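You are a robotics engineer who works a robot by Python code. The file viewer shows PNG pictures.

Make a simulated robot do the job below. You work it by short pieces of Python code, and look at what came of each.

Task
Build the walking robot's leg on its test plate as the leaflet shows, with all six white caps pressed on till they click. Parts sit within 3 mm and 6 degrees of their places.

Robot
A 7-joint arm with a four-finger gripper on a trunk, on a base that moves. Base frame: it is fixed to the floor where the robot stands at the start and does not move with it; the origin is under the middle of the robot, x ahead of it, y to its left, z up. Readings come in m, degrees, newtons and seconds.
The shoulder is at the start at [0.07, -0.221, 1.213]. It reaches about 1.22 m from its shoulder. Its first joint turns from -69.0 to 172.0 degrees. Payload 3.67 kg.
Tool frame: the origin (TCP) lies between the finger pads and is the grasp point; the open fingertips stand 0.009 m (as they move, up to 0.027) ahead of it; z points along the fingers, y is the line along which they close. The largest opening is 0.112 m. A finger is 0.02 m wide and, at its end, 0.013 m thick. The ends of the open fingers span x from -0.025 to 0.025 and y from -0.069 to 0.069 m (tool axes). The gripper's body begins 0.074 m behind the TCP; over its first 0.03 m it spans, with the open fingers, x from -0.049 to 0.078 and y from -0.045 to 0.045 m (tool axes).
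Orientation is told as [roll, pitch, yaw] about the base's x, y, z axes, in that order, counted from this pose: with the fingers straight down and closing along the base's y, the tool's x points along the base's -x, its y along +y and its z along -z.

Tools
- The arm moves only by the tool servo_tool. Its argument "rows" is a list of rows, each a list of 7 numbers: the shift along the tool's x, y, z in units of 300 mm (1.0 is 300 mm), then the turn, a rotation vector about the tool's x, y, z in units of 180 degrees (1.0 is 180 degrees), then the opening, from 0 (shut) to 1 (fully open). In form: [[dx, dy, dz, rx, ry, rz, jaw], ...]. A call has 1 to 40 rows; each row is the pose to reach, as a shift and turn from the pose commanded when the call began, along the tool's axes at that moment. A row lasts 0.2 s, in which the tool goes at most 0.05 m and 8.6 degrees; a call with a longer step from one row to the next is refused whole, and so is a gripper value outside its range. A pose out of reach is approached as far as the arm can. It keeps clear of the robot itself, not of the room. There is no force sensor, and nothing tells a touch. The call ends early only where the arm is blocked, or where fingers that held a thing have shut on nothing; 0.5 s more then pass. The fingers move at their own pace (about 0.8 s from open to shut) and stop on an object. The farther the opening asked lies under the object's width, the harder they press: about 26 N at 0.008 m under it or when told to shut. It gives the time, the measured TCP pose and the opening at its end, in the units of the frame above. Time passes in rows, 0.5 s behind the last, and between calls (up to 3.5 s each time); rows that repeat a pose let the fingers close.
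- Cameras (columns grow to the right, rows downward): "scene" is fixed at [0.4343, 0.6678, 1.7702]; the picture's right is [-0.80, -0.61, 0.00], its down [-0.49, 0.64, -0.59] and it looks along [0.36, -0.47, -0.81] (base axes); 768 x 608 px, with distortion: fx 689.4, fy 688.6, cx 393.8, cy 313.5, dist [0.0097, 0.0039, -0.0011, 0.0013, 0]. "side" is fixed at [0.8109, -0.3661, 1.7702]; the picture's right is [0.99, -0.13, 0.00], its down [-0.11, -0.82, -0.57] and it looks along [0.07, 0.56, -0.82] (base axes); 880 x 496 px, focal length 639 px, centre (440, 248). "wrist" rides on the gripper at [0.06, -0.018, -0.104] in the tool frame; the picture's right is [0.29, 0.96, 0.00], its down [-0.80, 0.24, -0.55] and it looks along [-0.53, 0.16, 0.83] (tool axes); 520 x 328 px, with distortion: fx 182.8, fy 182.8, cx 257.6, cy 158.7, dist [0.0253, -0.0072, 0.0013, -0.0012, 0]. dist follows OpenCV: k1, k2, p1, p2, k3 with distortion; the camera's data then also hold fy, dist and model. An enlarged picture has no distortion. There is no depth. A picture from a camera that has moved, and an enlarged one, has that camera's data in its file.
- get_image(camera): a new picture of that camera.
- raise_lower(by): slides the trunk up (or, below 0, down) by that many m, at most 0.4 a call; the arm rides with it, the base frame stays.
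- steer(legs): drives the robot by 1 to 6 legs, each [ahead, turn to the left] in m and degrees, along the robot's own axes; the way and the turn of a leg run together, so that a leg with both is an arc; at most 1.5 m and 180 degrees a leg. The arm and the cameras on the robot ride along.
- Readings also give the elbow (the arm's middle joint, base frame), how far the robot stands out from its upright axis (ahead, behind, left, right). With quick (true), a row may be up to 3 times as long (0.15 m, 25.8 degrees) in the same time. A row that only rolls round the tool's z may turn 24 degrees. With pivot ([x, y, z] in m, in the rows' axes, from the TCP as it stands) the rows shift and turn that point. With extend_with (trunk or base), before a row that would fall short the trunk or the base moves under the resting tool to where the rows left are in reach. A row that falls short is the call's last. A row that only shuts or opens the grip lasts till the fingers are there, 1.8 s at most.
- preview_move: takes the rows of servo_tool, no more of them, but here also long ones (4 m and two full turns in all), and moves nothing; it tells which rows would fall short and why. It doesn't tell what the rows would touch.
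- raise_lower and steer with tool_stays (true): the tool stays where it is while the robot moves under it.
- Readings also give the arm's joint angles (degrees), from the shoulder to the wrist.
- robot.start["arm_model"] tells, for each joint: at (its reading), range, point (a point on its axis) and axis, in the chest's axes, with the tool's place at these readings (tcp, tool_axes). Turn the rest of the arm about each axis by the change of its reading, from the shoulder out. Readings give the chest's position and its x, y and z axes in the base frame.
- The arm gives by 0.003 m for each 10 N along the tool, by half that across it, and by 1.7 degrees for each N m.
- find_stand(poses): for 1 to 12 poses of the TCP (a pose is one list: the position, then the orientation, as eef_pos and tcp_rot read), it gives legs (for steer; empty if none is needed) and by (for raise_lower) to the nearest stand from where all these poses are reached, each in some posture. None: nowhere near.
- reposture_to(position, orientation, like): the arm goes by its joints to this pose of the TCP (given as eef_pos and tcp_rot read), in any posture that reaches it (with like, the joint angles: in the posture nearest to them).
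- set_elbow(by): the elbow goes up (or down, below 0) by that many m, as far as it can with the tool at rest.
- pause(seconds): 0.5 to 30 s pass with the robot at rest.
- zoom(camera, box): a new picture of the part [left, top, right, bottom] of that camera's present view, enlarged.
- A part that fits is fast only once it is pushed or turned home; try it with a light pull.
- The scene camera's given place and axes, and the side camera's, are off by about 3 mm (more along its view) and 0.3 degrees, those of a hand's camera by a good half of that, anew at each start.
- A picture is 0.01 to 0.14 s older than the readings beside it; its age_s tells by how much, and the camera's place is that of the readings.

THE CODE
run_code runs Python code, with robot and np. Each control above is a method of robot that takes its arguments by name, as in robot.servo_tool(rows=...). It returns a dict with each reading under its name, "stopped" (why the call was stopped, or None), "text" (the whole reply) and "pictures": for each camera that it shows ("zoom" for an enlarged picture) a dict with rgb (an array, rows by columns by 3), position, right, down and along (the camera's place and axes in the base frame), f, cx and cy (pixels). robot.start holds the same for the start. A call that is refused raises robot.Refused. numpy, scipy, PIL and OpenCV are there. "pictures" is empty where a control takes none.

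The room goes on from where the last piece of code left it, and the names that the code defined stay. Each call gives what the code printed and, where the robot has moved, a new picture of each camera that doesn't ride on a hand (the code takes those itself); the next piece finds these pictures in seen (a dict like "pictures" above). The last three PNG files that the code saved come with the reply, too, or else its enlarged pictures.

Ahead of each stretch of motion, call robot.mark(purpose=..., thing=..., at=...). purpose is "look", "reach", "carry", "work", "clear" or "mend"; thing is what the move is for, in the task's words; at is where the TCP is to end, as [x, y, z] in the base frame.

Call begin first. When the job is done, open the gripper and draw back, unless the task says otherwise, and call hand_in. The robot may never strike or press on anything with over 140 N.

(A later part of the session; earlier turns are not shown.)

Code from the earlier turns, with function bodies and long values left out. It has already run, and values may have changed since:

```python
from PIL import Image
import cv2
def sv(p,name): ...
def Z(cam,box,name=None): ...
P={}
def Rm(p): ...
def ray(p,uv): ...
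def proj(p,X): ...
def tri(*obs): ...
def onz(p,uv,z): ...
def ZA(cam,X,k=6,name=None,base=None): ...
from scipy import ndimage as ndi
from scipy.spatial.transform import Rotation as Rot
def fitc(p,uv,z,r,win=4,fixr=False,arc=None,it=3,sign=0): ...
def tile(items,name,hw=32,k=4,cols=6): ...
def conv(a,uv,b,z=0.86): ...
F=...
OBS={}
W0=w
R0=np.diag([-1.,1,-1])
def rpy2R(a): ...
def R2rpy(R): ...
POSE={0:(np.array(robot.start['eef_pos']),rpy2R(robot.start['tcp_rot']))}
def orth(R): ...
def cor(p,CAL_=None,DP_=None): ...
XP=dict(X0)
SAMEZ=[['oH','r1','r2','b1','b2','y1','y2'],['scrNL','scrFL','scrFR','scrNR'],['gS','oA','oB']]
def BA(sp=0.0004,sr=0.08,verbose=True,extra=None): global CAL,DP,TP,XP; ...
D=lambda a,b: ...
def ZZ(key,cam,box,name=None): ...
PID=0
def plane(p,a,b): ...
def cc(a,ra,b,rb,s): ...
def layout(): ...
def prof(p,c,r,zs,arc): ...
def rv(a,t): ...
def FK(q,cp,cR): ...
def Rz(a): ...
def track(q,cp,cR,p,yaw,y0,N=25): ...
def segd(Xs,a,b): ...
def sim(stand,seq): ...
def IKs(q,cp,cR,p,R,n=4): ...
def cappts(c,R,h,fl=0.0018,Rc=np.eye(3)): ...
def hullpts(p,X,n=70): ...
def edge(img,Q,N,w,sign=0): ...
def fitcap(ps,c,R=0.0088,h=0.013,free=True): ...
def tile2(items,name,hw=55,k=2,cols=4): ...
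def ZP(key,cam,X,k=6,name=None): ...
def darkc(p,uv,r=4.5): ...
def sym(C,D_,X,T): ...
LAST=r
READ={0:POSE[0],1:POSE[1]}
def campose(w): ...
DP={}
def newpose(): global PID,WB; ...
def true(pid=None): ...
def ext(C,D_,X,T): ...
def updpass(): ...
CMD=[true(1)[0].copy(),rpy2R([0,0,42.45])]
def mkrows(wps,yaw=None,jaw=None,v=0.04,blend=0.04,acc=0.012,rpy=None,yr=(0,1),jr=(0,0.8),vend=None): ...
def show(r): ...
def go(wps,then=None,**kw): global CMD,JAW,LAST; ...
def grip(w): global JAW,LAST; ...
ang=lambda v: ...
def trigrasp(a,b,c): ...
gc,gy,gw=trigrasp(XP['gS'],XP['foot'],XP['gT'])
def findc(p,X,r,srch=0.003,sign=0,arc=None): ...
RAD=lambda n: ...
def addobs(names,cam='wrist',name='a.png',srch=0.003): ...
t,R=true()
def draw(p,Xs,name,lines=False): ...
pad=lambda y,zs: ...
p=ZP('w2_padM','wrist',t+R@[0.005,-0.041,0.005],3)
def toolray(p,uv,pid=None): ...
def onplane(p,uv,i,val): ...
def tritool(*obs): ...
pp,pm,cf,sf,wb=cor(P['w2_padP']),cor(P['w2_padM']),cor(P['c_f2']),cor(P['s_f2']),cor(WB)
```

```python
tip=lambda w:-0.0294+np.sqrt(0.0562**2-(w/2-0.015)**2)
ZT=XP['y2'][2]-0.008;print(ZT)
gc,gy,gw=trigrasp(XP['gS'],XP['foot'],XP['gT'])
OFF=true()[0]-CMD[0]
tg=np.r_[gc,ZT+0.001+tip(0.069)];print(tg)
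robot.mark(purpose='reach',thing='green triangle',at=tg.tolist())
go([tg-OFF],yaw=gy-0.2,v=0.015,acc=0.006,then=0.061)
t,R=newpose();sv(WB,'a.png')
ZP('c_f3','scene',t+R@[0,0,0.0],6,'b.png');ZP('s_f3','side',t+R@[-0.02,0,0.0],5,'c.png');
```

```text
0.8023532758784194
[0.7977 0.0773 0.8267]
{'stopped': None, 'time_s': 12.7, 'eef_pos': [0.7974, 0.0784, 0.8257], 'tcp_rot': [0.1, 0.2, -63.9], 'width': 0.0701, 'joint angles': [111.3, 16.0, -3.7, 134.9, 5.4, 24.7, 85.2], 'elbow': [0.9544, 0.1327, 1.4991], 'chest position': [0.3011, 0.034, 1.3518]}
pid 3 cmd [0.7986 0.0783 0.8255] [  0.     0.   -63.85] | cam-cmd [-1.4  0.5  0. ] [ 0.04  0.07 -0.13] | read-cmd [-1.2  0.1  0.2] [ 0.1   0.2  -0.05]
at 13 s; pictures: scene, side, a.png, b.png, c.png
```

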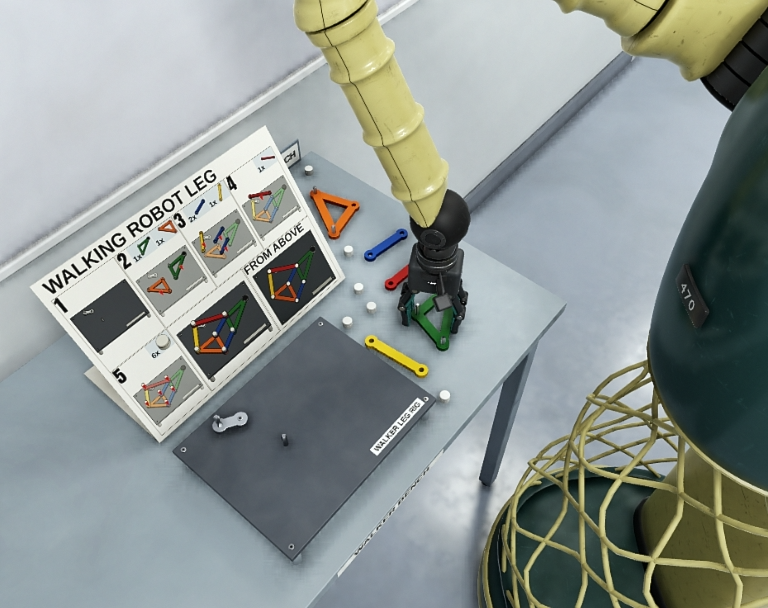

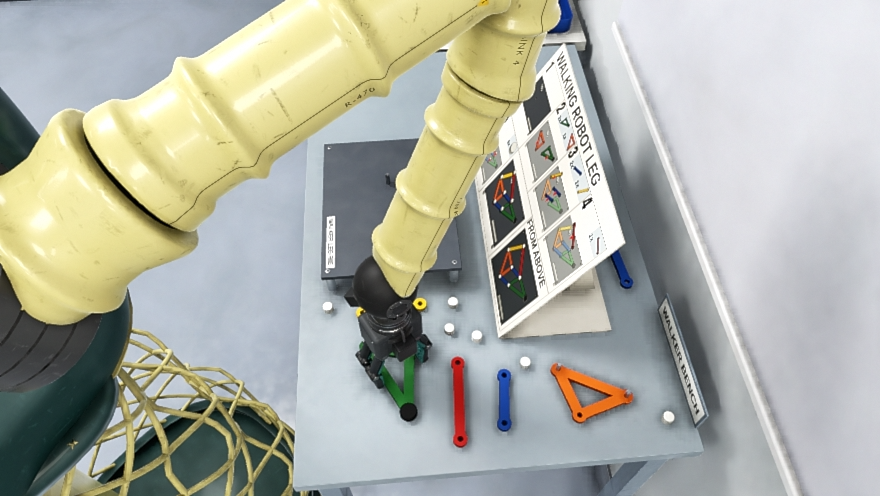

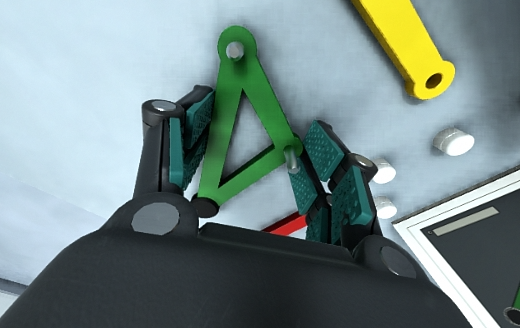

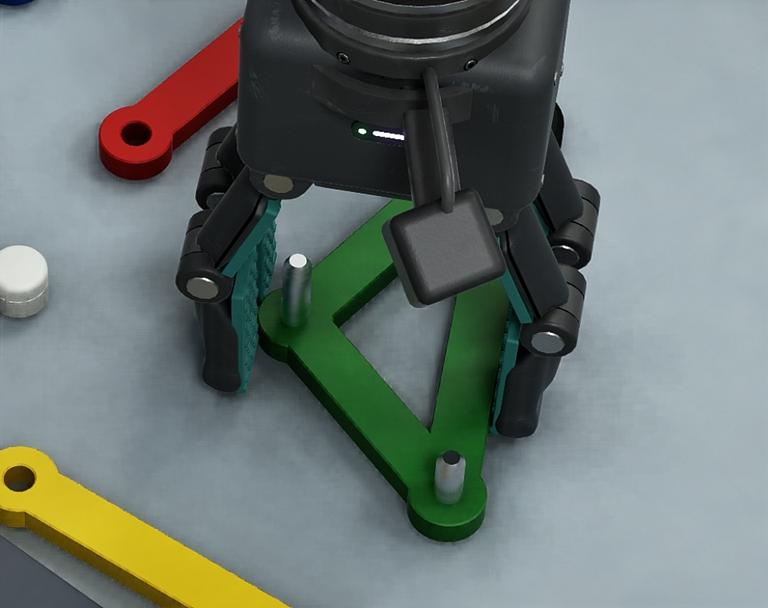

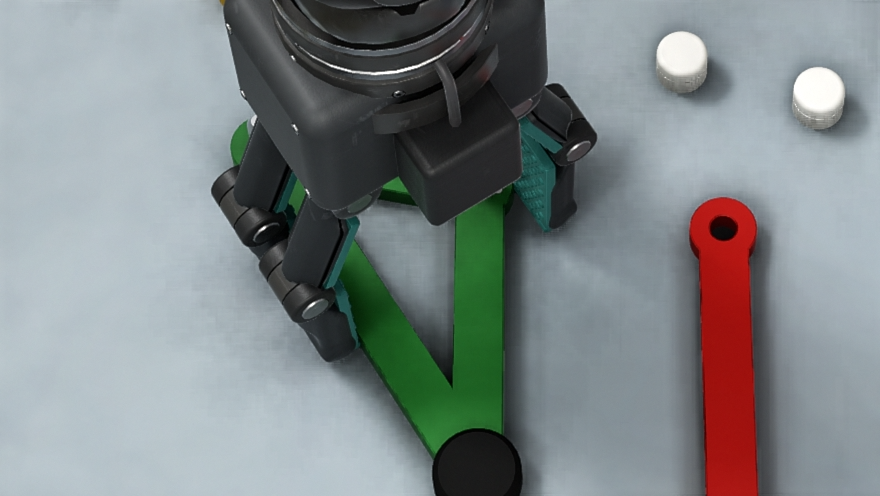

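```python
addobs(['y2'],name=None)
o=BA(sp=0.0008,sr=0.1,extra=ext,verbose=False);updpass();t,R=true();print(t,R2rpy(R),(t-CMD[0])*1000)
def meas(X,r,cams=('wrist','scene'),srch=0.003,items=None,lab='',sign=0,pr=True):
    ob=[];X=np.array(X,float)
    for cam in cams:
        k='%s%d_%s'%({'wrist':'w','scene':'c','side':'s'}[cam],PID,lab);p=ZP(k,cam,X,6 if cam!='wrist' else 5)
        q,rr,e=findc(p,X,r,srch,sign=sign);ob.append((p,q,k))
        if pr:print('  ',lab,cam,((onz(p,q,X[2])-X)*1000)[:2].round(2),round(rr*1000,2),round(e,2))
        if items is not None:items.append((p,q,X[2],rr,lab+' '+cam))
    return ob
T3=lambda ob:tri(*[o[:2] for o in ob])
items=[];HG={}
for n in ['gT','gS']:
    ob=meas(XP[n],0.0024,items=items,lab=n);X,e=T3(ob);HG[n]=R.T@(onz(ob[0][0],ob[0][1],XP[n][2])-t);print(n,X,e,HG[n])
tile(items,'a.png',hw=50,k=2,cols=4)
LY=layout();ZPL=XP['piv'][2]-(XP['gS'][2]-ZT);print(ZPL)
def fit2(h1,h2,w1,w2):
    a,b=(R0@h1)[:2],(R0@h2)[:2];y=(ang(w2[:2]-w1[:2])-ang(b-a)+180)%360-180
    return (w1[:2]+w2[:2])/2-Rz(y)[:2,:2]@(a+b)/2,y
pc,py=fit2(HG['gT'],HG['gS'],LY['T'],LY['S']);zg=CMD[0][2];OFF=t-CMD[0];print(pc,py)
pc=pc-OFF[:2];zp=zg+ZPL-ZT
robot.mark(purpose='carry',thing='green triangle',at=[float(pc[0]),float(pc[1]),float(zp)])
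go([np.r_[CMD[0][:2],0.91],np.r_[pc,0.91],np.r_[pc,zp+0.005]],yaw=py,v=0.035,acc=0.008,blend=[0.04,0.03])
t,R=newpose();sv(WB,'b.png')
```

```text
y2 [-0.96  0.7   0.  ] 4.33 0.02 True
[0.7977 0.0781 0.8257] [  0.0679   0.1214 -63.9646] [-0.961  -0.1125  0.1926]
   gT wrist [0.59 0.16] 2.4 0.03
   gT scene [ 0.58 -0.15] 2.43 0.06
gT [0.8204 0.089  0.8379] [0.09, 0.09] [-0.0004  0.0254 -0.0116]
   gS wrist [1.17 0.57] 2.4 0.01
   gS scene [0.92 0.37] 2.38 0.06
gS [0.7516 0.1122 0.8282] [0.16, 0.16] [ 0.0509 -0.0263 -0.0024]
0.8564791894397573
[0.8294 0.3322] -54.29368494633013
{'stopped': None, 'time_s': 16.0, 'eef_pos': [0.8299, 0.3314, 0.8857], 'tcp_rot': [-0.1, -0.1, -54.6], 'width': 0.0701, 'joint angles': [120.8, -8.8, 4.0, 117.7, 19.0, -3.1, 87.6], 'elbow': [0.7878, 0.2888, 1.5838], 'chest position': [0.3008, 0.0343, 1.3518]}
pid 4 cmd [0.8304 0.3323 0.8847] [  0.     0.   -54.29] | cam-cmd [ 0.3 -3.2 -0.2] [-0.16 -0.11 -0.25] | read-cmd [-0.5 -0.9  1. ] [-0.1  -0.1  -0.31]
at 16 s; pictures: scene, side, a.png, b.png
```

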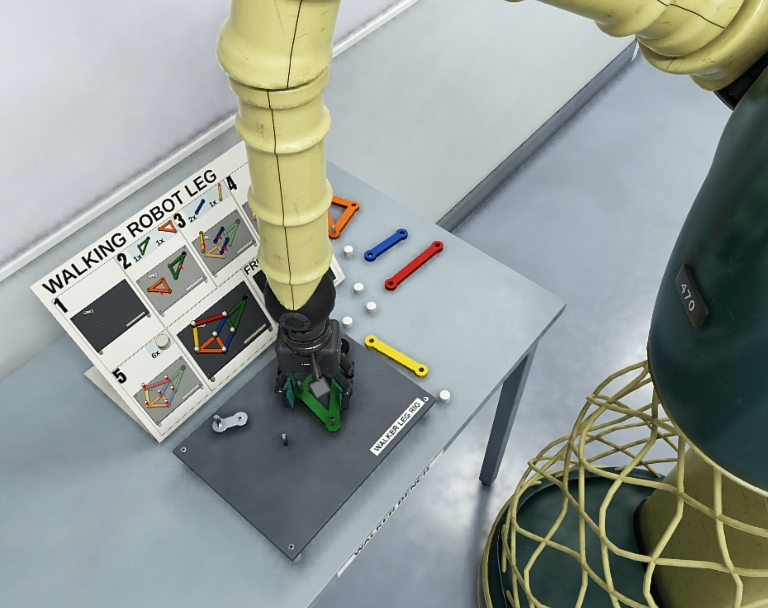

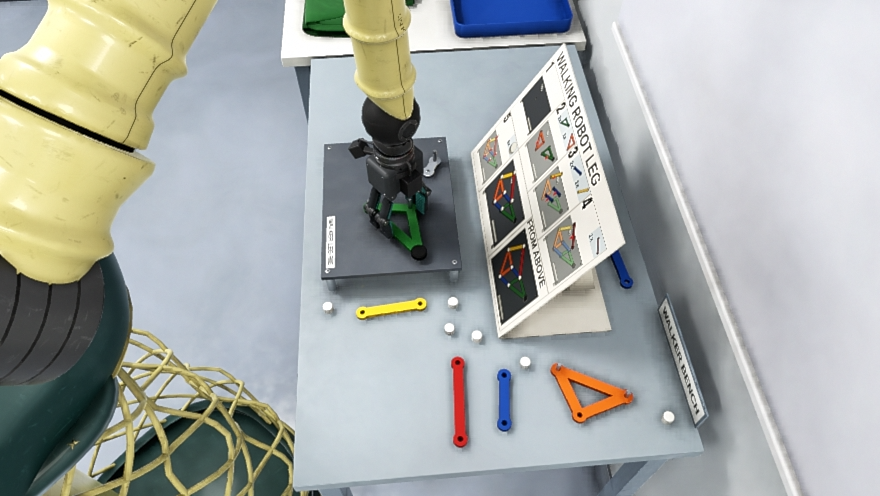

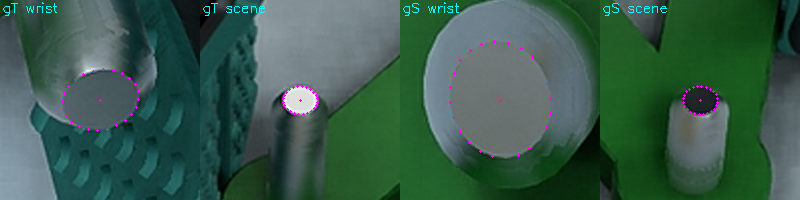

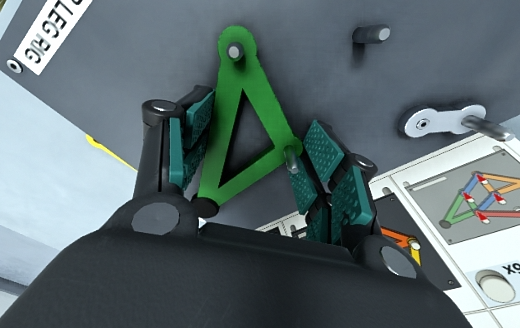

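```python
def ext(C,D_,X,T):
    r=sym(C,D_,X,T)
    for i,d in D_.items():
        t,R=POSE[i];r.append((t+d[:3]-READ[i][0])/0.0005);r.append((d[3:]+Rot.from_matrix(R@READ[i][1].T).as_rotvec())/np.radians(0.1))
    return r
def solve(v=False):
    global t,R,OFF,LY
    o=BA(sp=0.0012,sr=0.1,extra=ext,verbose=v);updpass();t,R=true();OFF=t-CMD[0];LY=layout()
    print('cost %.1f'%o.cost,'true',t,R2rpy(R).round(2),'off',(OFF*1000).round(2),(R2rpy(R)-R2rpy(CMD[1])).round(2))
DP[PID]=np.r_[READ[PID][0]-POSE[PID][0],0,0,0]
addobs(['piv','crk','crkc','scrNR']);solve(True)
items=[];GW={}
for n,tn in [('gT','T'),('gS','S')]:
    ob=meas(t+R@HG[n],0.0024,items=items,lab=n,srch=0.002);X,e=T3(ob);GW[n]=X;print(n,X,e,R.T@(X-t),'err',(X[:2]-LY[tn])*1000,'above',(X[2]-XP[n][2]-(ZPL-ZT))*1000)
tile(items,'b.png',hw=50,k=2,cols=4)
```

```text
piv [-0.08  0.64  0.  ] 2.42 0.02 True
crk [0.12 0.83 0.  ] 2.41 0.02 True
crkc [0.15 0.69 0.  ] 1.7 0.06 True
scrNR [-0.52 -0.09  0.  ] 1.7 0.05 True
cost 14.234471139749658 n 68
scene [-0.8837 -0.0953  0.458 ] [-0.2393  0.1629  0.0949]
side [ 0.4812 -0.9996  0.2935] [-0.0824  0.0116 -0.1129]
wrist [ 0.4667 -0.171   0.3046] [-0.0517  0.1003 -0.0254]
pose 0 [0.35 0.67 0.15] [-0.02 -0.03  0.09]
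pose 1 [-1.52  0.26 -0.57] [ 0.02  0.02 -0.01]
pose 2 [ 0.42  0.64 -0.71] [ 0.06  0.03 -0.04]
pose 3 [ 0.44 -0.48  0.25] [ 0.08 -0.    0.02]
pose 4 [-0.59  2.09  0.75] [ 0.03 -0.02 -0.02]
outl []
cost 14.2 true [0.8301 0.3311 0.8852] [ -0.12  -0.1  -54.56] off [-0.33 -1.14  0.56] [-0.12 -0.1  -0.27]
   gT wrist [-0.04 -0.  ] 2.39 0.03
   gT scene [0.05 0.23] 2.44 0.06
gT [0.8514 0.3454 0.8961] [0.09, 0.09] [-0.0008  0.0257 -0.0109] err [ 0.9315 -1.3925] above 4.710058074388956
   gS wrist [-0.04 -0.08] 2.4 0.02
   gS scene [-0.26  0.17] 2.38 0.05
gS [0.7791 0.3572 0.8869] [0.05, 0.05] [ 0.0508 -0.0264 -0.0017] err [ 0.9657 -1.0831] above 4.677417035609199
at 16 s; pictures: a.png, b.png
```

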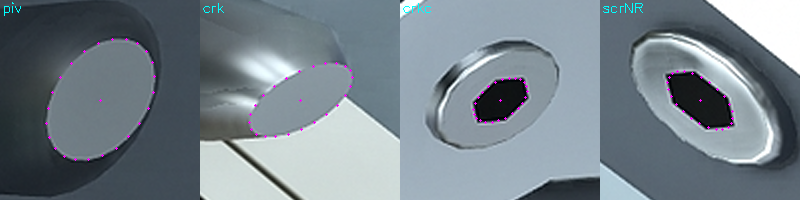

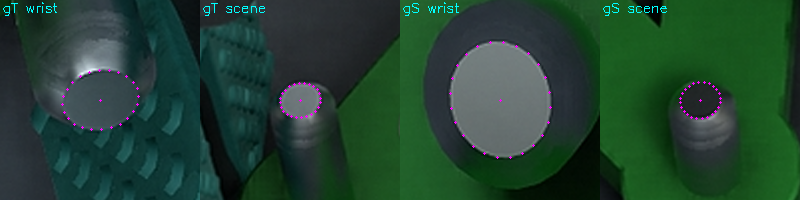

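```python
ZT=XP['y2'][2]-0.008;ZPL=XP['piv'][2]-(XP['gS'][2]-ZT)
def corr(a1,a2,w1,w2):
    dy=(ang(w2[:2]-w1[:2])-ang(a2[:2]-a1[:2])+180)%360-180;m=(a1[:2]+a2[:2])/2
    return (w1[:2]+w2[:2])/2-(t[:2]+Rz(dy)[:2,:2]@(m-t[:2])),dy
yaw0=lambda:R2rpy(CMD[1])[2]
def look():
    global t,R
    newpose();DP[PID]=np.r_[0.5*(READ[PID][0]+CMD[0]+OFF)-POSE[PID][0],0,0,0];t,R=true()
d,dy=corr(GW['gT'],GW['gS'],LY['T'],LY['S']);print(d,dy)
go([CMD[0]+np.r_[d*0.8,-0.0047]],yaw=yaw0()+dy*0.8,v=0.004,acc=0.003)
look();addobs(['piv','crk','crkc'],name=None);solve()
for n,tn in [('gT','T'),('gS','S')]:
    ob=meas(t+R@HG[n],0.0024,lab=n,srch=0.002);X,e=T3(ob);GW[n]=X;print(n,X,e,R.T@(X-t),'err',(X[:2]-LY[tn])*1000,'above',(X[2]-XP[n][2]-(ZPL-ZT))*1000)
```

```text
[-0.0009  0.0013] 0.24300283320511085
{'stopped': None, 'time_s': 16.6, 'eef_pos': [0.8305, 0.3317, 0.8795], 'tcp_rot': [-0.1, 0.0, -54.2], 'width': 0.0701, 'joint angles': [120.3, -8.7, 4.1, 117.4, 18.9, -2.7, 87.3], 'elbow': [0.7892, 0.2904, 1.5768], 'chest position': [0.3009, 0.0343, 1.3518]}
pid 5 cmd [0.8297 0.3333 0.88  ] [  0.    0.  -54.1] | cam-cmd [-0.6 -2.1 -0.2] [-0.12  0.04 -0.01] | read-cmd [ 0.8 -1.6 -0.5] [-0.1  0.  -0.1]
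piv [ 0.3 -0.5  0. ] 2.41 0.01 True
crk [-0.21 -0.88  0.  ] 2.4 0.02 True
crkc [-0.01 -0.62  0.  ] 1.69 0.06 True
cost 18.5 true [0.8298 0.3321 0.8801] [ -0.07   0.02 -54.09] off [ 0.1  -1.19  0.19] [-0.07  0.02  0.01]
   gT wrist [-0.07 -0.11] 2.4 0.02
   gT scene [0.01 0.1 ] 2.44 0.04
gT [0.851  0.3465 0.8911] [0.07, 0.07] [-0.0008  0.0256 -0.011 ] err [ 0.4293 -0.1101] above -0.2713547526149718
   gS wrist [-0.24 -0.18] 2.4 0.01
   gS scene [-0.36  0.  ] 2.4 0.05
gS [0.7784 0.3577 0.8822] [0.05, 0.05] [ 0.0509 -0.0266 -0.002 ] err [ 0.2354 -0.3826] above -0.06212925327575558
at 17 s; pictures: scene, side, 126_zoom.png, 127_zoom.png, 128_zoom.png
```

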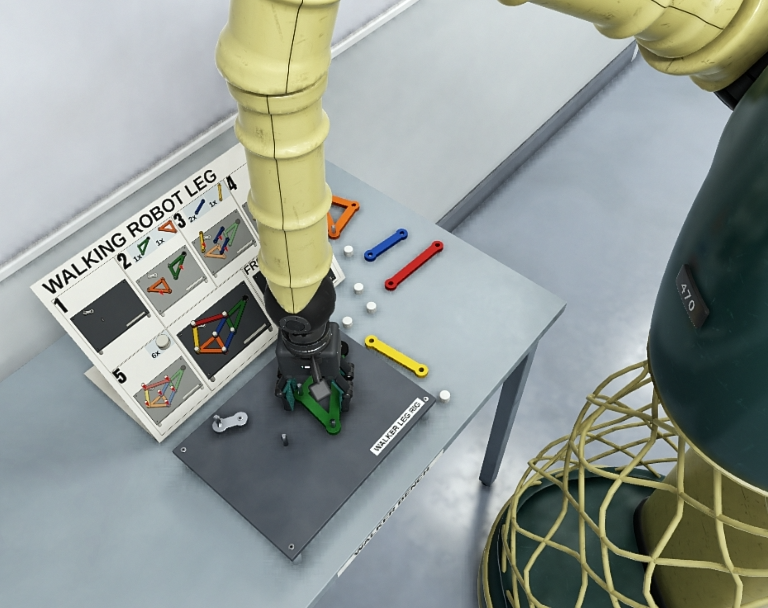

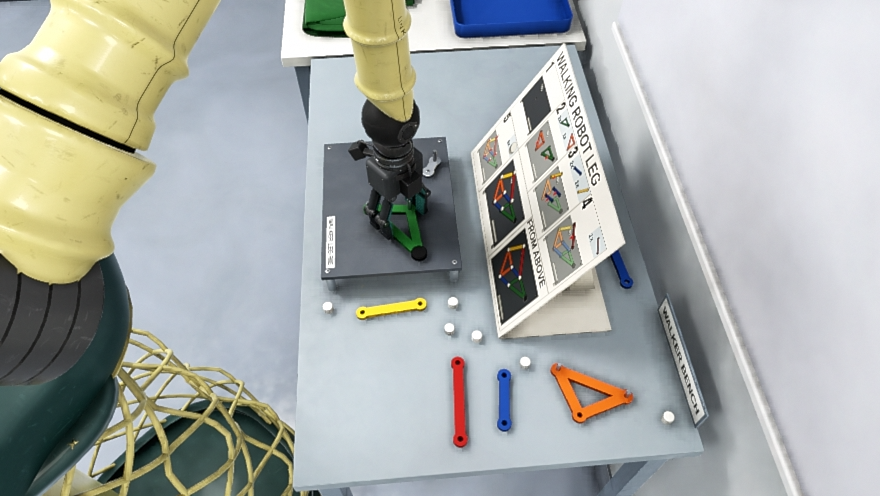

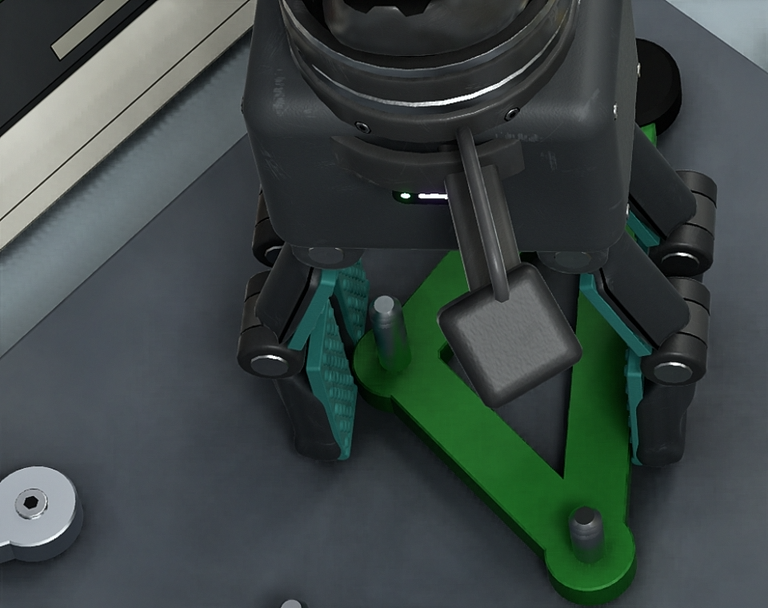

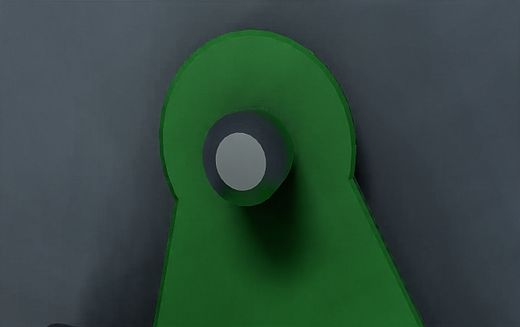

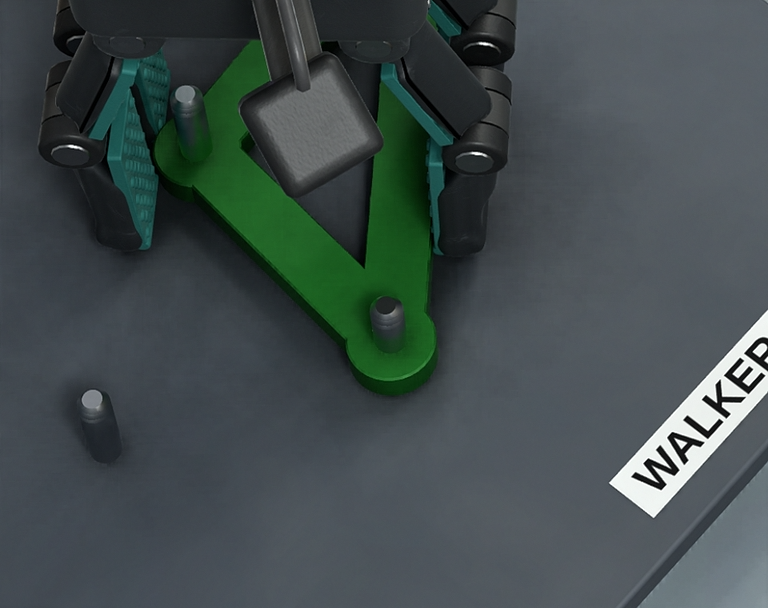

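```python
def boxpts(lo,hi,n=4):
    return np.stack(np.meshgrid(*[np.linspace(a,b,n) for a,b in zip(lo,hi)]),-1).reshape(-1,3)
def gmodel(w):
    tz=tip(w);L=[boxpts([-.03,-.042,-.145],[.03,.042,-.072],5),boxpts([-.05,-.018,-.13],[-.03,.018,-.085]),boxpts([.048,-.04,-.137],[.088,-.003,-.097]),boxpts([-.032,-.032,-.2],[.032,.032,-.145])]
    for s in(1,-1):L+=[boxpts([-.025,s*w/2,tz-.04],[.025,s*(w/2+.014),tz],6),boxpts([-.027,s*w/2,tz-.06],[.027,s*(w/2+.023),tz-.04])]
    return np.vstack(L)
Rt_=Rz(-2.6)
def obox(c,h,Rb=Rt_):return (np.array(c,float),np.array(h,float),Rb)
e1=Rt_@[0,1,0];e2=np.array([1.125,0.0905,1.066])-[0.974,0.0975,0.805];l2=np.linalg.norm(e2);e2/=l2;e0=np.cross(e1,e2)
OBST={'leaflet':obox(np.array([1.0495,0.094,0.9355])+e1*0.21,[0.004,0.211,l2/2],np.c_[e0,e1,e2]),
'foot':obox([1.08,0.305,0.803],[0.095,0.21,0.004]),'strut':obox([1.135,0.3,0.88],[0.035,0.11,0.08]),
'rail':obox([1.2965,0.215,0.975],[0.03,0.7,0.015]),'wall':obox([1.385,0.215,1.2],[0.1,1.5,1.2]),'sign':obox([1.253,0.018,0.83],[0.004,0.107,0.03]),
'plate':obox([0.8143,0.375,0.829],[0.116,0.151,0.0275]),'work':obox([0.825,0.375,0.87],[0.1,0.14,0.026])}
def sdf(X,b):
    q=np.abs((X-b[0])@b[2])-b[1];return np.linalg.norm(np.clip(q,0,None),axis=1)+np.clip(q.max(1),None,0)
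def check(wps,held=None,**kw):
    kw.pop('then',None);rows,c,j=mkrows(wps,**kw);q=np.array(LAST['joint angles']);cp=np.array(LAST['chest position']);cR=np.array(LAST['chest axes']).T;out={};emax=0
    for i,r in enumerate(rows):
        r=np.array(r);p=CMD[0]+CMD[1]@r[:3]*.3;Rk=CMD[1]@Rot.from_rotvec(r[3:6]*np.pi).as_matrix();G=gmodel(max(r[6]*.112,0.016))
        if held is not None:G=np.vstack([G,held])
        G=G@Rk.T+p;q,e=IKs(q,cp,cR,p,Rk,5);emax=max(emax,e);_,_,pts,ax=FK(q,cp,cR);A=pts[5]-np.linspace(0,.4,41)[:,None]*ax[4]
        for n,b in OBST.items():
            for lab,d in (('',sdf(G,b).min()),('/arm',sdf(A,b).min()-.047)):
                if d<out.get(n+lab,(0.06,))[0]:out[n+lab]=(round(float(d),3),i)
    print(len(rows),'rows',out,'q',q.round(0),'e',round(emax,4),robot.preview_move(rows=rows)['text']);return out
oc,oy,ow=trigrasp(XP['oA'],XP['oB'],XP['oH']);print(oc,oy,ow)
robot.mark(purpose='clear',thing='green triangle',at=[0.83,0.332,0.94])
grip(0.088)
W=[np.r_[CMD[0][:2],0.955],[0.9,0.0,0.94],np.r_[oc,0.905],np.r_[oc,0.85]];K=dict(yaw=oy,blend=[0.03,0.1,0.03],yr=(0.1,0.9))
out=check(W,**K)
assert out.get('leaflet',(1,))[0]>0.02 and out.get('leaflet/arm',(1,))[0]>0.02
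robot.mark(purpose='reach',thing='orange triangle',at=[float(oc[0]),float(oc[1]),0.825])
go(W,**K);look();sv(WB,'b.png');addobs(['oA','oB','oH']);solve(True)
```

```text
[ 1.0869 -0.0234] -31.132814848323047 0.07684626959016506
{'stopped': None, 'time_s': 17.1, 'eef_pos': [0.8308, 0.3322, 0.8775], 'tcp_rot': [-0.1, 0.0, -54.2], 'width': 0.0885, 'joint angles': [120.1, -8.7, 4.1, 117.3, 18.9, -2.7, 87.2], 'elbow': [0.7877, 0.2913, 1.5786], 'chest position': [0.3012, 0.0342, 1.3517]}
19 rows {'plate': (0.011, 0), 'work': (-0.024, 0), 'leaflet': (0.039, 14), 'foot': (0.06, 18)} q [121.  35. -17. 107. -16.  -8.  52.] e 0.0 every row is in reach
{'stopped': None, 'time_s': 21.9, 'eef_pos': [1.0869, -0.0241, 0.8501], 'tcp_rot': [0.2, 0.2, -31.2], 'width': 0.0885, 'joint angles': [121.7, 35.2, -16.5, 107.7, -18.0, -8.2, 53.2], 'elbow': [0.9851, -0.0559, 1.5434], 'chest position': [0.3029, 0.0349, 1.3514]}
pid 6 cmd [ 1.0869 -0.0234  0.85  ] [  0.     0.   -31.13] | cam-cmd [ 0.4 -2.4 -0. ] [ 0.11  0.24 -0.16] | read-cmd [-0.  -0.7  0.1] [ 0.2   0.2  -0.07]
oA [-0.31 -0.23  0.  ] 2.41 0.02 True
oB [-0.13 -0.47  0.  ] 2.42 0.03 True
oH [-0.32 -0.5   0.  ] 4.37 0.03 True
cost 20.292939808800334 n 74
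scene [-1.229  -0.0654  0.8912] [-0.2299  0.1948  0.1344]
side [ 0.2893 -0.9906  0.3992] [-0.0962  0.0216 -0.0639]
wrist [ 0.329  -0.1461  0.1719] [-0.0507  0.094   0.0022]
pose 0 [0.27 0.71 0.08] [-0.02 -0.02  0.08]
pose 1 [-1.37  0.13 -0.62] [ 0.01  0.02 -0.02]
pose 2 [ 0.41  0.46 -0.78] [ 0.05  0.03 -0.06]
pose 3 [ 0.45 -0.66  0.18] [ 0.07 -0.    0.02]
pose 4 [-0.39  1.84  0.59] [ 0.01  0.   -0.05]
pose 5 [0.64 0.86 0.46] [ 0.01 -0.05  0.02]
pose 6 [-0.21  1.66 -0.08] [ 0.03 -0.05  0.04]
outl []
cost 20.3 true [ 1.0871 -0.0241  0.8499] [  0.16   0.22 -31.25] off [ 0.23 -0.76 -0.1 ] [ 0.16  0.22 -0.12]
at 22 s; pictures: scene, side, b.png, a.png
```

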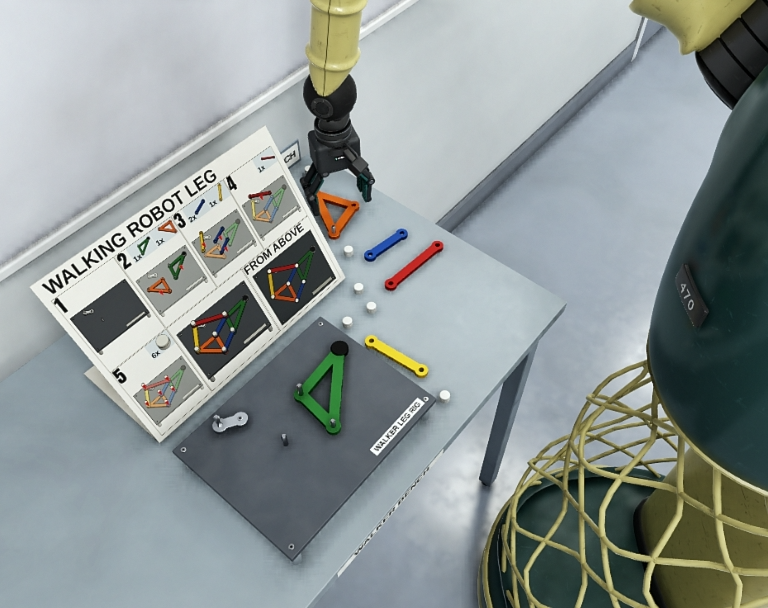

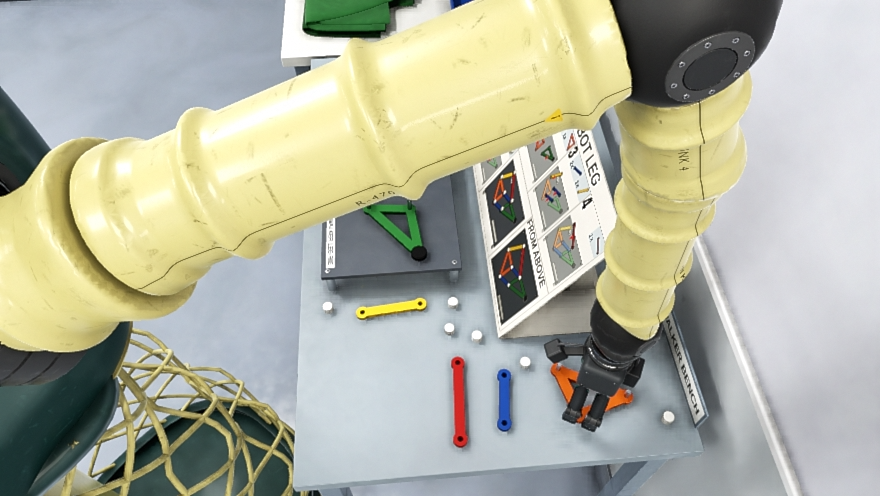

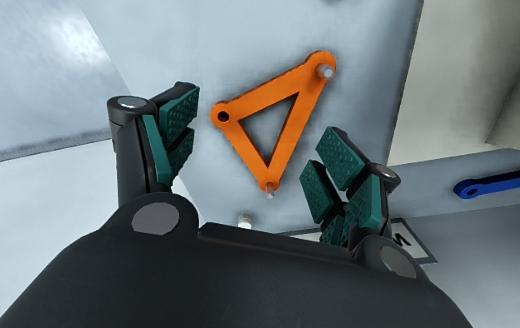

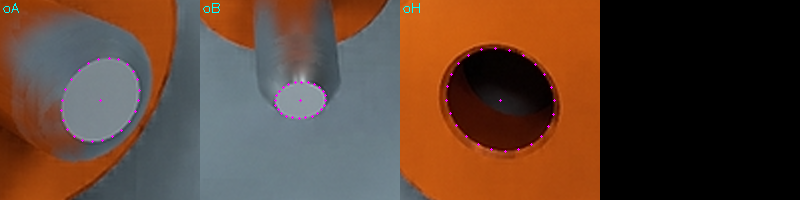

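```python
ZB=XP['y2'][2]
p=cor(P['s_blue2']);X=onz(p,(427,253),ZB);q,rr,e=findc(p,X,0.00438,0.002,sign=1);B2a=onz(p,q,ZB);print(B2a,rr,e)
F['bb1']=(ZB,0.0045);XP['bb1']=B2a;OBS['bb1']=[('s_blue2',q)];SAMEZ[0].append('bb1')
addobs(['bb1'],name=None)
ZZ('w6_back','wrist',[330,100,520,328],'a.png');ZZ('w6_b2','wrist',[430,160,520,216],'b.png')
items=[]
for n,tn in [('gT','T'),('gS','S')]:
    ob=meas(GW[n],0.0024,cams=['scene'],lab=n,srch=0.002,items=items);X=onz(*ob[0][:2],GW[n][2]);print(n,(X[:2]-LY[tn])*1000)
# direction of the hidden bar from its right top edge in the side picture
im=ndi.gaussian_filter(p['rgb'].astype(float),(.7,.7,0));Q=np.linspace((394,128),(436,224),25);N=np.tile(np.array([96,-42])/np.hypot(96,42),(25,1))
E=np.array([onz(p,e_,ZB) for e_ in edge(im,Q,N,4)[0]]);k=np.polyfit(E[:,1],E[:,0],1);print('dir',ang([k[0],1]),'offset',np.polyval(k,B2a[1])-B2a[0]);B2dir=ang([k[0],1])
```

```text
[1.2159 0.177  0.8104] 0.004331800251231507 0.08544155659994615
bb1 [-0.08 -0.03  0.  ] 4.26 0.09 True
   gT scene [-0.02 -0.15] 2.44 0.03
gT [ 0.4289 -0.1322]
   gS scene [ 0.02 -0.09] 2.43 0.05
gS [ 0.247 -0.409]
dir 93.28807707131764 offset 0.007969251754165407
at 22 s; pictures: a.png, b.png
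```

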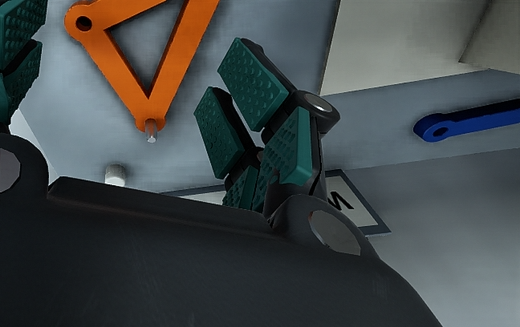

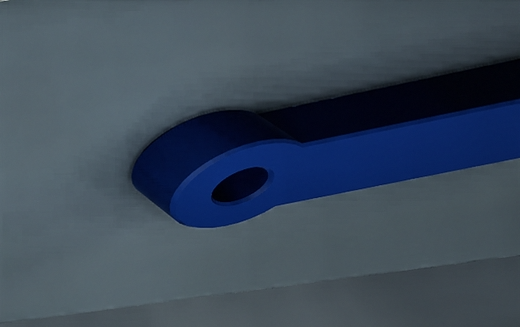

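```python
oc,oy,ow=trigrasp(XP['oA'],XP['oB'],XP['oH']);ZT=XP['y2'][2]-0.008;ZPL=XP['piv'][2]-(XP['gS'][2]-ZT)
tg=np.r_[oc,ZT+0.0006+tip(0.0768)];print(tg)
go([tg-OFF],yaw=oy+0.1,v=0.015,acc=0.006,then=0.068)
look();addobs(['bb1'],name=None);solve();sv(WB,'b.png')
items=[];HO={}
for n in ['oA','oB','oH']:
    ob=meas(XP[n],RAD(n),cams=['wrist'],items=items,lab=n,sign=int(n=='oH'));HO[n]=R.T@(onz(ob[0][0],ob[0][1],XP[n][2])-t);print(n,HO[n])
tile(items,'a.png',hw=50,k=2,cols=4)
assert abs(LAST['width']-0.077)<0.002
pc,py=fit2(HO['oH'],HO['oA'],LY['piv'],LY['A']);zg=t[2];print(pc,py)
zp=zg+ZPL-ZT;zh=zp+0.0258+0.003;pc=pc-[0,-0.001]
W=[np.r_[CMD[0][:2],0.89],[0.84,0.03,0.955],np.r_[pc,0.955],np.r_[pc,zh]];K=dict(yaw=py,blend=[0.03,0.12,0.025],yr=(0.15,0.9),v=0.04,acc=0.008)
out=check(W,held=boxpts([-.075,-.04,0],[.07,.04,.023]),**K)
assert out.get('leaflet',(1,))[0]>0.02 and out.get('leaflet/arm',(1,))[0]>0.02
robot.mark(purpose='carry',thing='orange triangle',at=[float(pc[0]),float(pc[1]),float(zp)])
go(W,**K);look();sv(WB,'c.png')
```

```text
[ 1.0867 -0.0235  0.8247]
{'stopped': None, 'time_s': 24.0, 'eef_pos': [1.0868, -0.024, 0.824], 'tcp_rot': [0.0, -0.1, -31.3], 'width': 0.0774, 'joint angles': [118.2, 35.1, -15.0, 106.1, -17.5, -6.8, 53.3], 'elbow': [0.9972, -0.0472, 1.5199], 'chest position': [0.3028, 0.0348, 1.3514]}
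pid 7 cmd [ 1.0865 -0.0228  0.8248] [  0.     0.   -31.06] | cam-cmd [ 0.8 -1.1  0.6] [-0.03 -0.21 -0.24] | read-cmd [ 0.3 -1.2 -0.8] [ 0.   -0.1  -0.24]
bb1 [ 0.26 -0.37  0.  ] 4.18 0.1 True
cost 21.8 true [ 1.0867 -0.0237  0.8243] [ -0.    -0.15 -31.27] off [ 0.19 -0.94 -0.57] [-0.   -0.15 -0.21]
   oA wrist [ 0.33 -0.28] 2.41 0.01
oA [ 0.0536  0.0304 -0.004 ]
   oB wrist [-3.36  2.34] 2.05 0.2
oB [-0.0543  0.0309 -0.0037]
   oH wrist [ 0.31 -0.22] 4.36 0.03
oH [-0.0005 -0.0285  0.014 ]
[0.7983 0.4389] 41.90006669196123
24 rows {'foot': (0.049, 0), 'leaflet': (0.039, 4), 'work': (-0.012, 23), 'plate': (0.027, 23)} q [122. -10.  13. 109. -27. -13.  43.] e 0.0 every row is in reach
{'stopped': 'stopped in row 6: the held thing left the tool; the commanded pose is now the measured one', 'time_s': 25.7, 'eef_pos': [1.0372, -0.0144, 0.9021], 'tcp_rot': [-0.2, 0.0, -30.8], 'width': 0.0665, 'joint angles': [128.6, 30.6, -19.9, 117.3, -21.8, -5.7, 59.0], 'elbow': [0.9575, -0.0366, 1.5997], 'chest position': [0.3034, 0.033, 1.3502]}
time_s: 25.7
eef_pos: [1.0372, -0.0144, 0.9021]
tcp_rot: [-0.2, 0.0, -30.8]
width: 0.0665
joint angles: [128.6, 30.6, -19.9, 117.3, -21.8, -5.7, 59.0]
elbow: [0.9575, -0.0366, 1.5997]
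joints allow a turn about the tool's z of: [200.0, -280.0]
trunk travel left (down, up): [-0.799, 0.041]
robot x, y, heading: [0.3016, 0.0345, 42.6]
stands out: [0.569, 0.28, 0.3, 0.6]
chest position: [0.3034, 0.033, 1.3502]
chest axes: [[0.738, 0.6748, -0.0004], [-0.6748, 0.738, 0.0016], [0.0014, -0.0009, 1.0]]
stopped in row 6: the held thing left the tool; the commanded pose is now the measured one
Traceback (most recent call last):
  File "code34", line 17, in <module>
    go(W,**K);look();sv(WB,'c.png')
    ~~^^^^^^^
  File "code24", line 60, in go
    if LAST['stopped'] or np.linalg.norm(np.array(LAST['eef_pos'])-c[0])>0.012:print(LAST['text']);raise RuntimeError('short')
                                                                                                   ^^^^^^^^^^^^^^^^^^^^^^^^^^^
RuntimeError: short
at 26 s; pictures: scene, side, b.png, a.png
```

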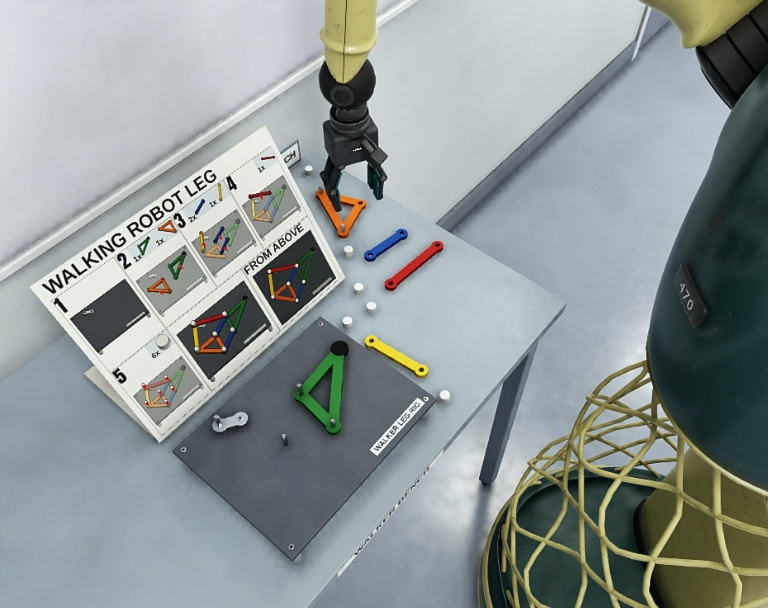

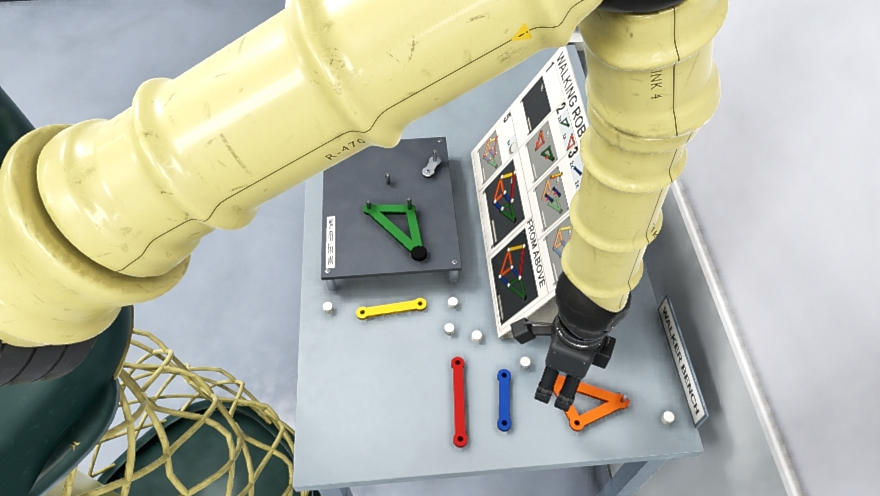

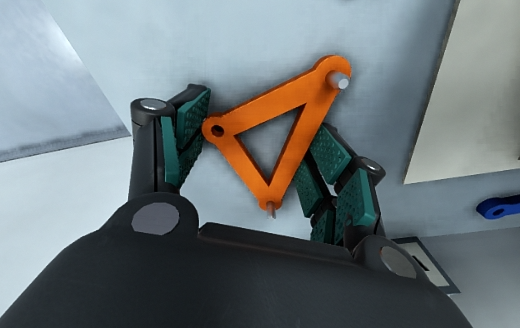

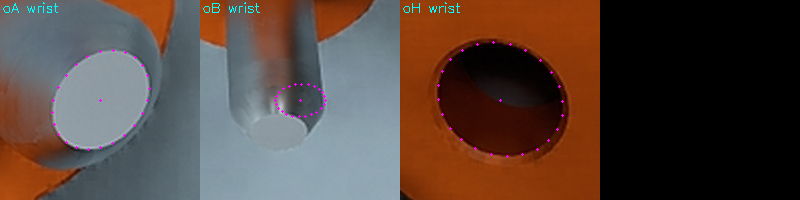

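```python
CMD=[np.array(LAST['eef_pos']),rpy2R(LAST['tcp_rot'])];OFF=np.zeros(3);look()
def up(p,box,k):
    x0,y0,x1,y1=box;return cv2.resize(p['rgb'][y0:y1,x0:x1],None,fx=k,fy=k,interpolation=cv2.INTER_CUBIC)
Image.fromarray(np.vstack([up(P['w7'],(120,70,400,230),4),up(P['w4'],(120,70,400,230),4)])).save('a.png')
Image.fromarray(np.vstack([np.hstack([P['w7_oH']['rgb'],P['w3_gT']['rgb']]),np.hstack([P['w4_gT']['rgb'],WB['rgb'][:327]])])).save('b.png')
ZP('s8_or','side',[1.09,-0.03,0.81],6,'c.png');
```

```text
pid 8 cmd [ 1.0372 -0.0144  0.9021] [ -0.2   0.  -30.8] | cam-cmd [0.5 0.8 0.3] [-0.09 -0.05  0.07] | read-cmd [0. 0. 0.] [0. 0. 0.]
at 26 s; pictures: a.png, b.png, c.png
```

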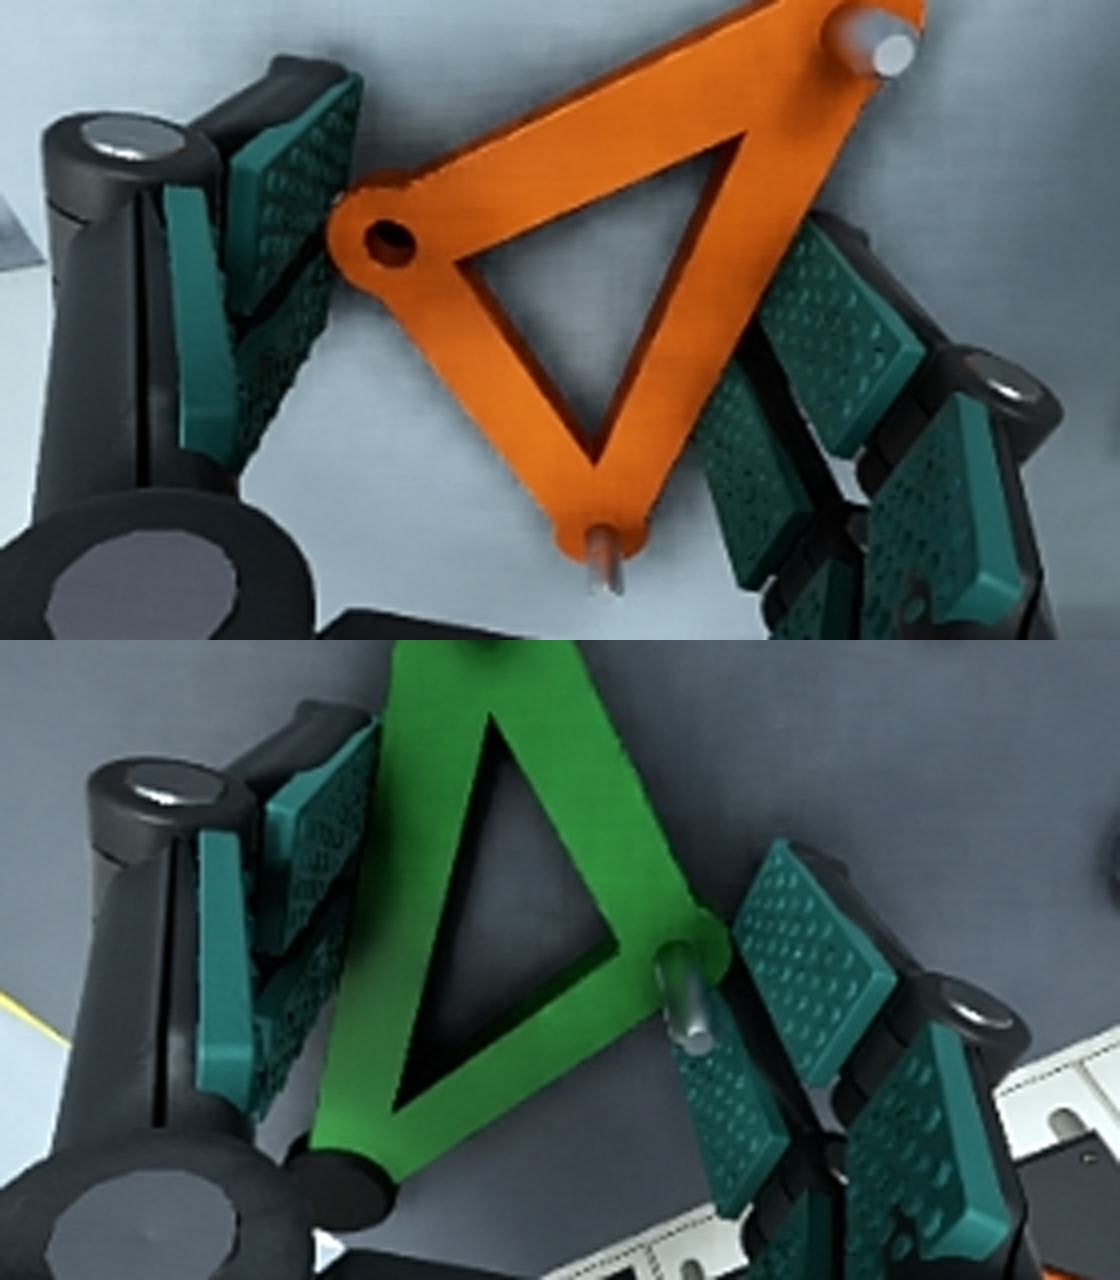

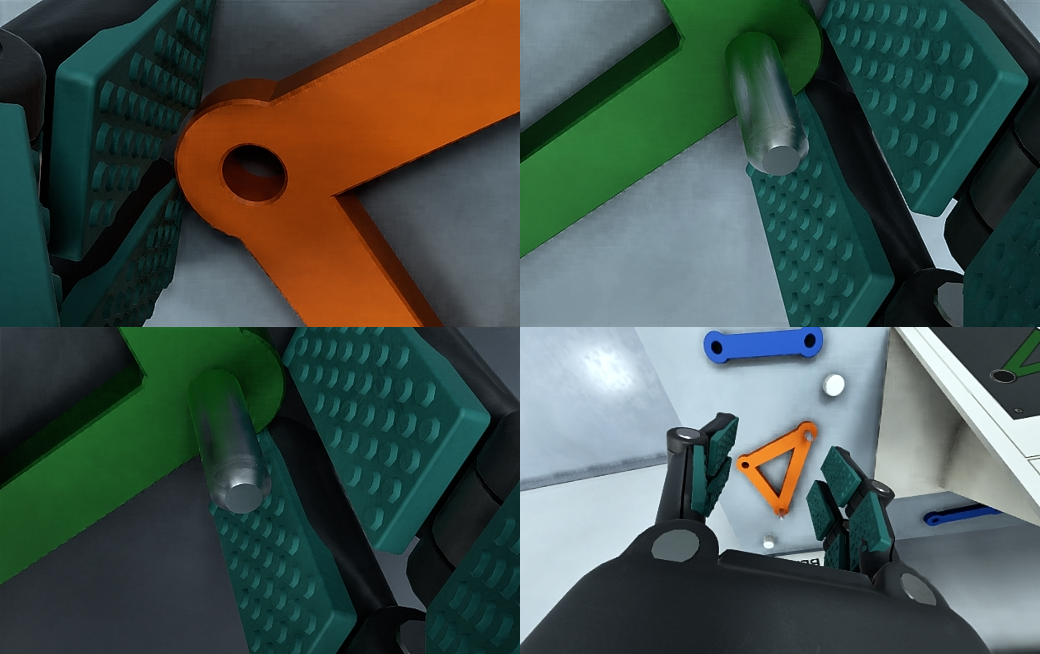

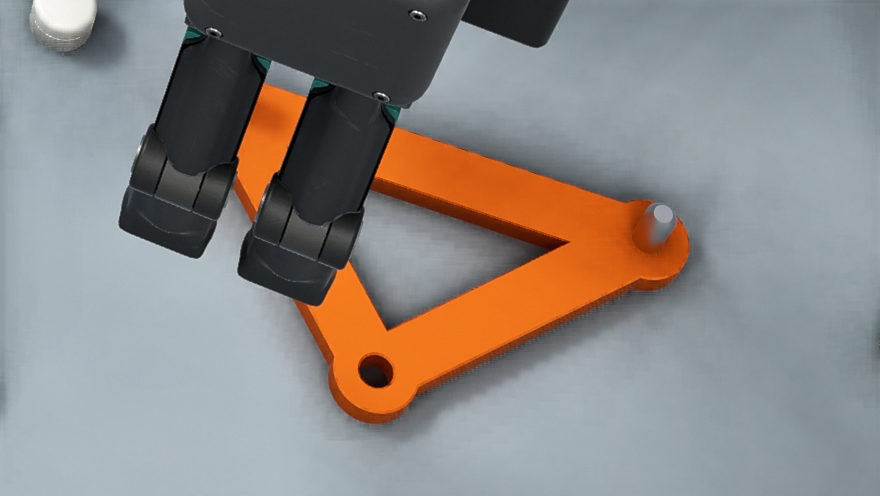

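```python
addobs(['b1','b2','bb1'],name=None);solve()
for k,uv,x in [('w4_gT',(283,38),.005),('w4_gT',(210,183),-.025),('w4_gT',(368,224),.005),('w4_gT',(472,88),.025),('w3_gT',(301,25),.005),('w3_gT',(227,170),-.025),('w7_oH',(173,280),-.025),('w7_oH',(83,260),.005),('w7_oH',(97,82),.025),('w2_padP',(257,121),.005),('w2_padP',(322,240),.005),('w2_padP',(385,167),.025)]:
    print(k,uv,onplane(cor(P[k]),uv,0,x)*1000)
a=ZP('w8_P','wrist',t+R@[0.008,0.034,0.008],5);b=ZP('w8_M','wrist',t+R@[0.012,-0.034,0.008],5)
Image.fromarray(np.hstack([b['rgb'],a['rgb']])).save('a.png')
c=ZP('c8_f','scene',t+R@[0,0,0.0],6);Image.fromarray(up(c,(184,154,584,454),3)).save('b.png')
```

```text
b1 [-0.44 -0.68  0.  ] 4.33 0.02 True
b2 [-0.35 -0.69  0.  ] 4.35 0.03 True
bb1 [-1.07 -0.77  0.  ] 4.3 0.09 True
cost 22.9 true [ 1.0375 -0.014   0.9022] [ -0.22  -0.03 -30.78] off [0.27 0.38 0.09] [-0.02 -0.03  0.02]
w4_gT (283, 38) [ 5.     35.1337 18.7858]
w4_gT (210, 183) [-25.      35.4239  19.7058]
w4_gT (368, 224) [  5.      35.9774 -24.2803]
w4_gT (472, 88) [ 25.      37.0196 -25.1881]
w3_gT (301, 25) [ 5.     35.3958 19.5559]
w3_gT (227, 170) [-25.      35.4458  20.3198]
w7_oH (173, 280) [-25.     -37.931   19.0323]
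w7_oH (83, 260) [  5.     -39.6653 -24.5563]
w7_oH (97, 82) [ 25.     -39.288  -26.4841]
w2_padP (257, 121) [ 5.     41.6295 17.7398]
w2_padP (322, 240) [  5.      43.3037 -26.342 ]
w2_padP (385, 167) [ 25.      41.9032 -30.4089]
at 26 s; pictures: a.png, b.png
```

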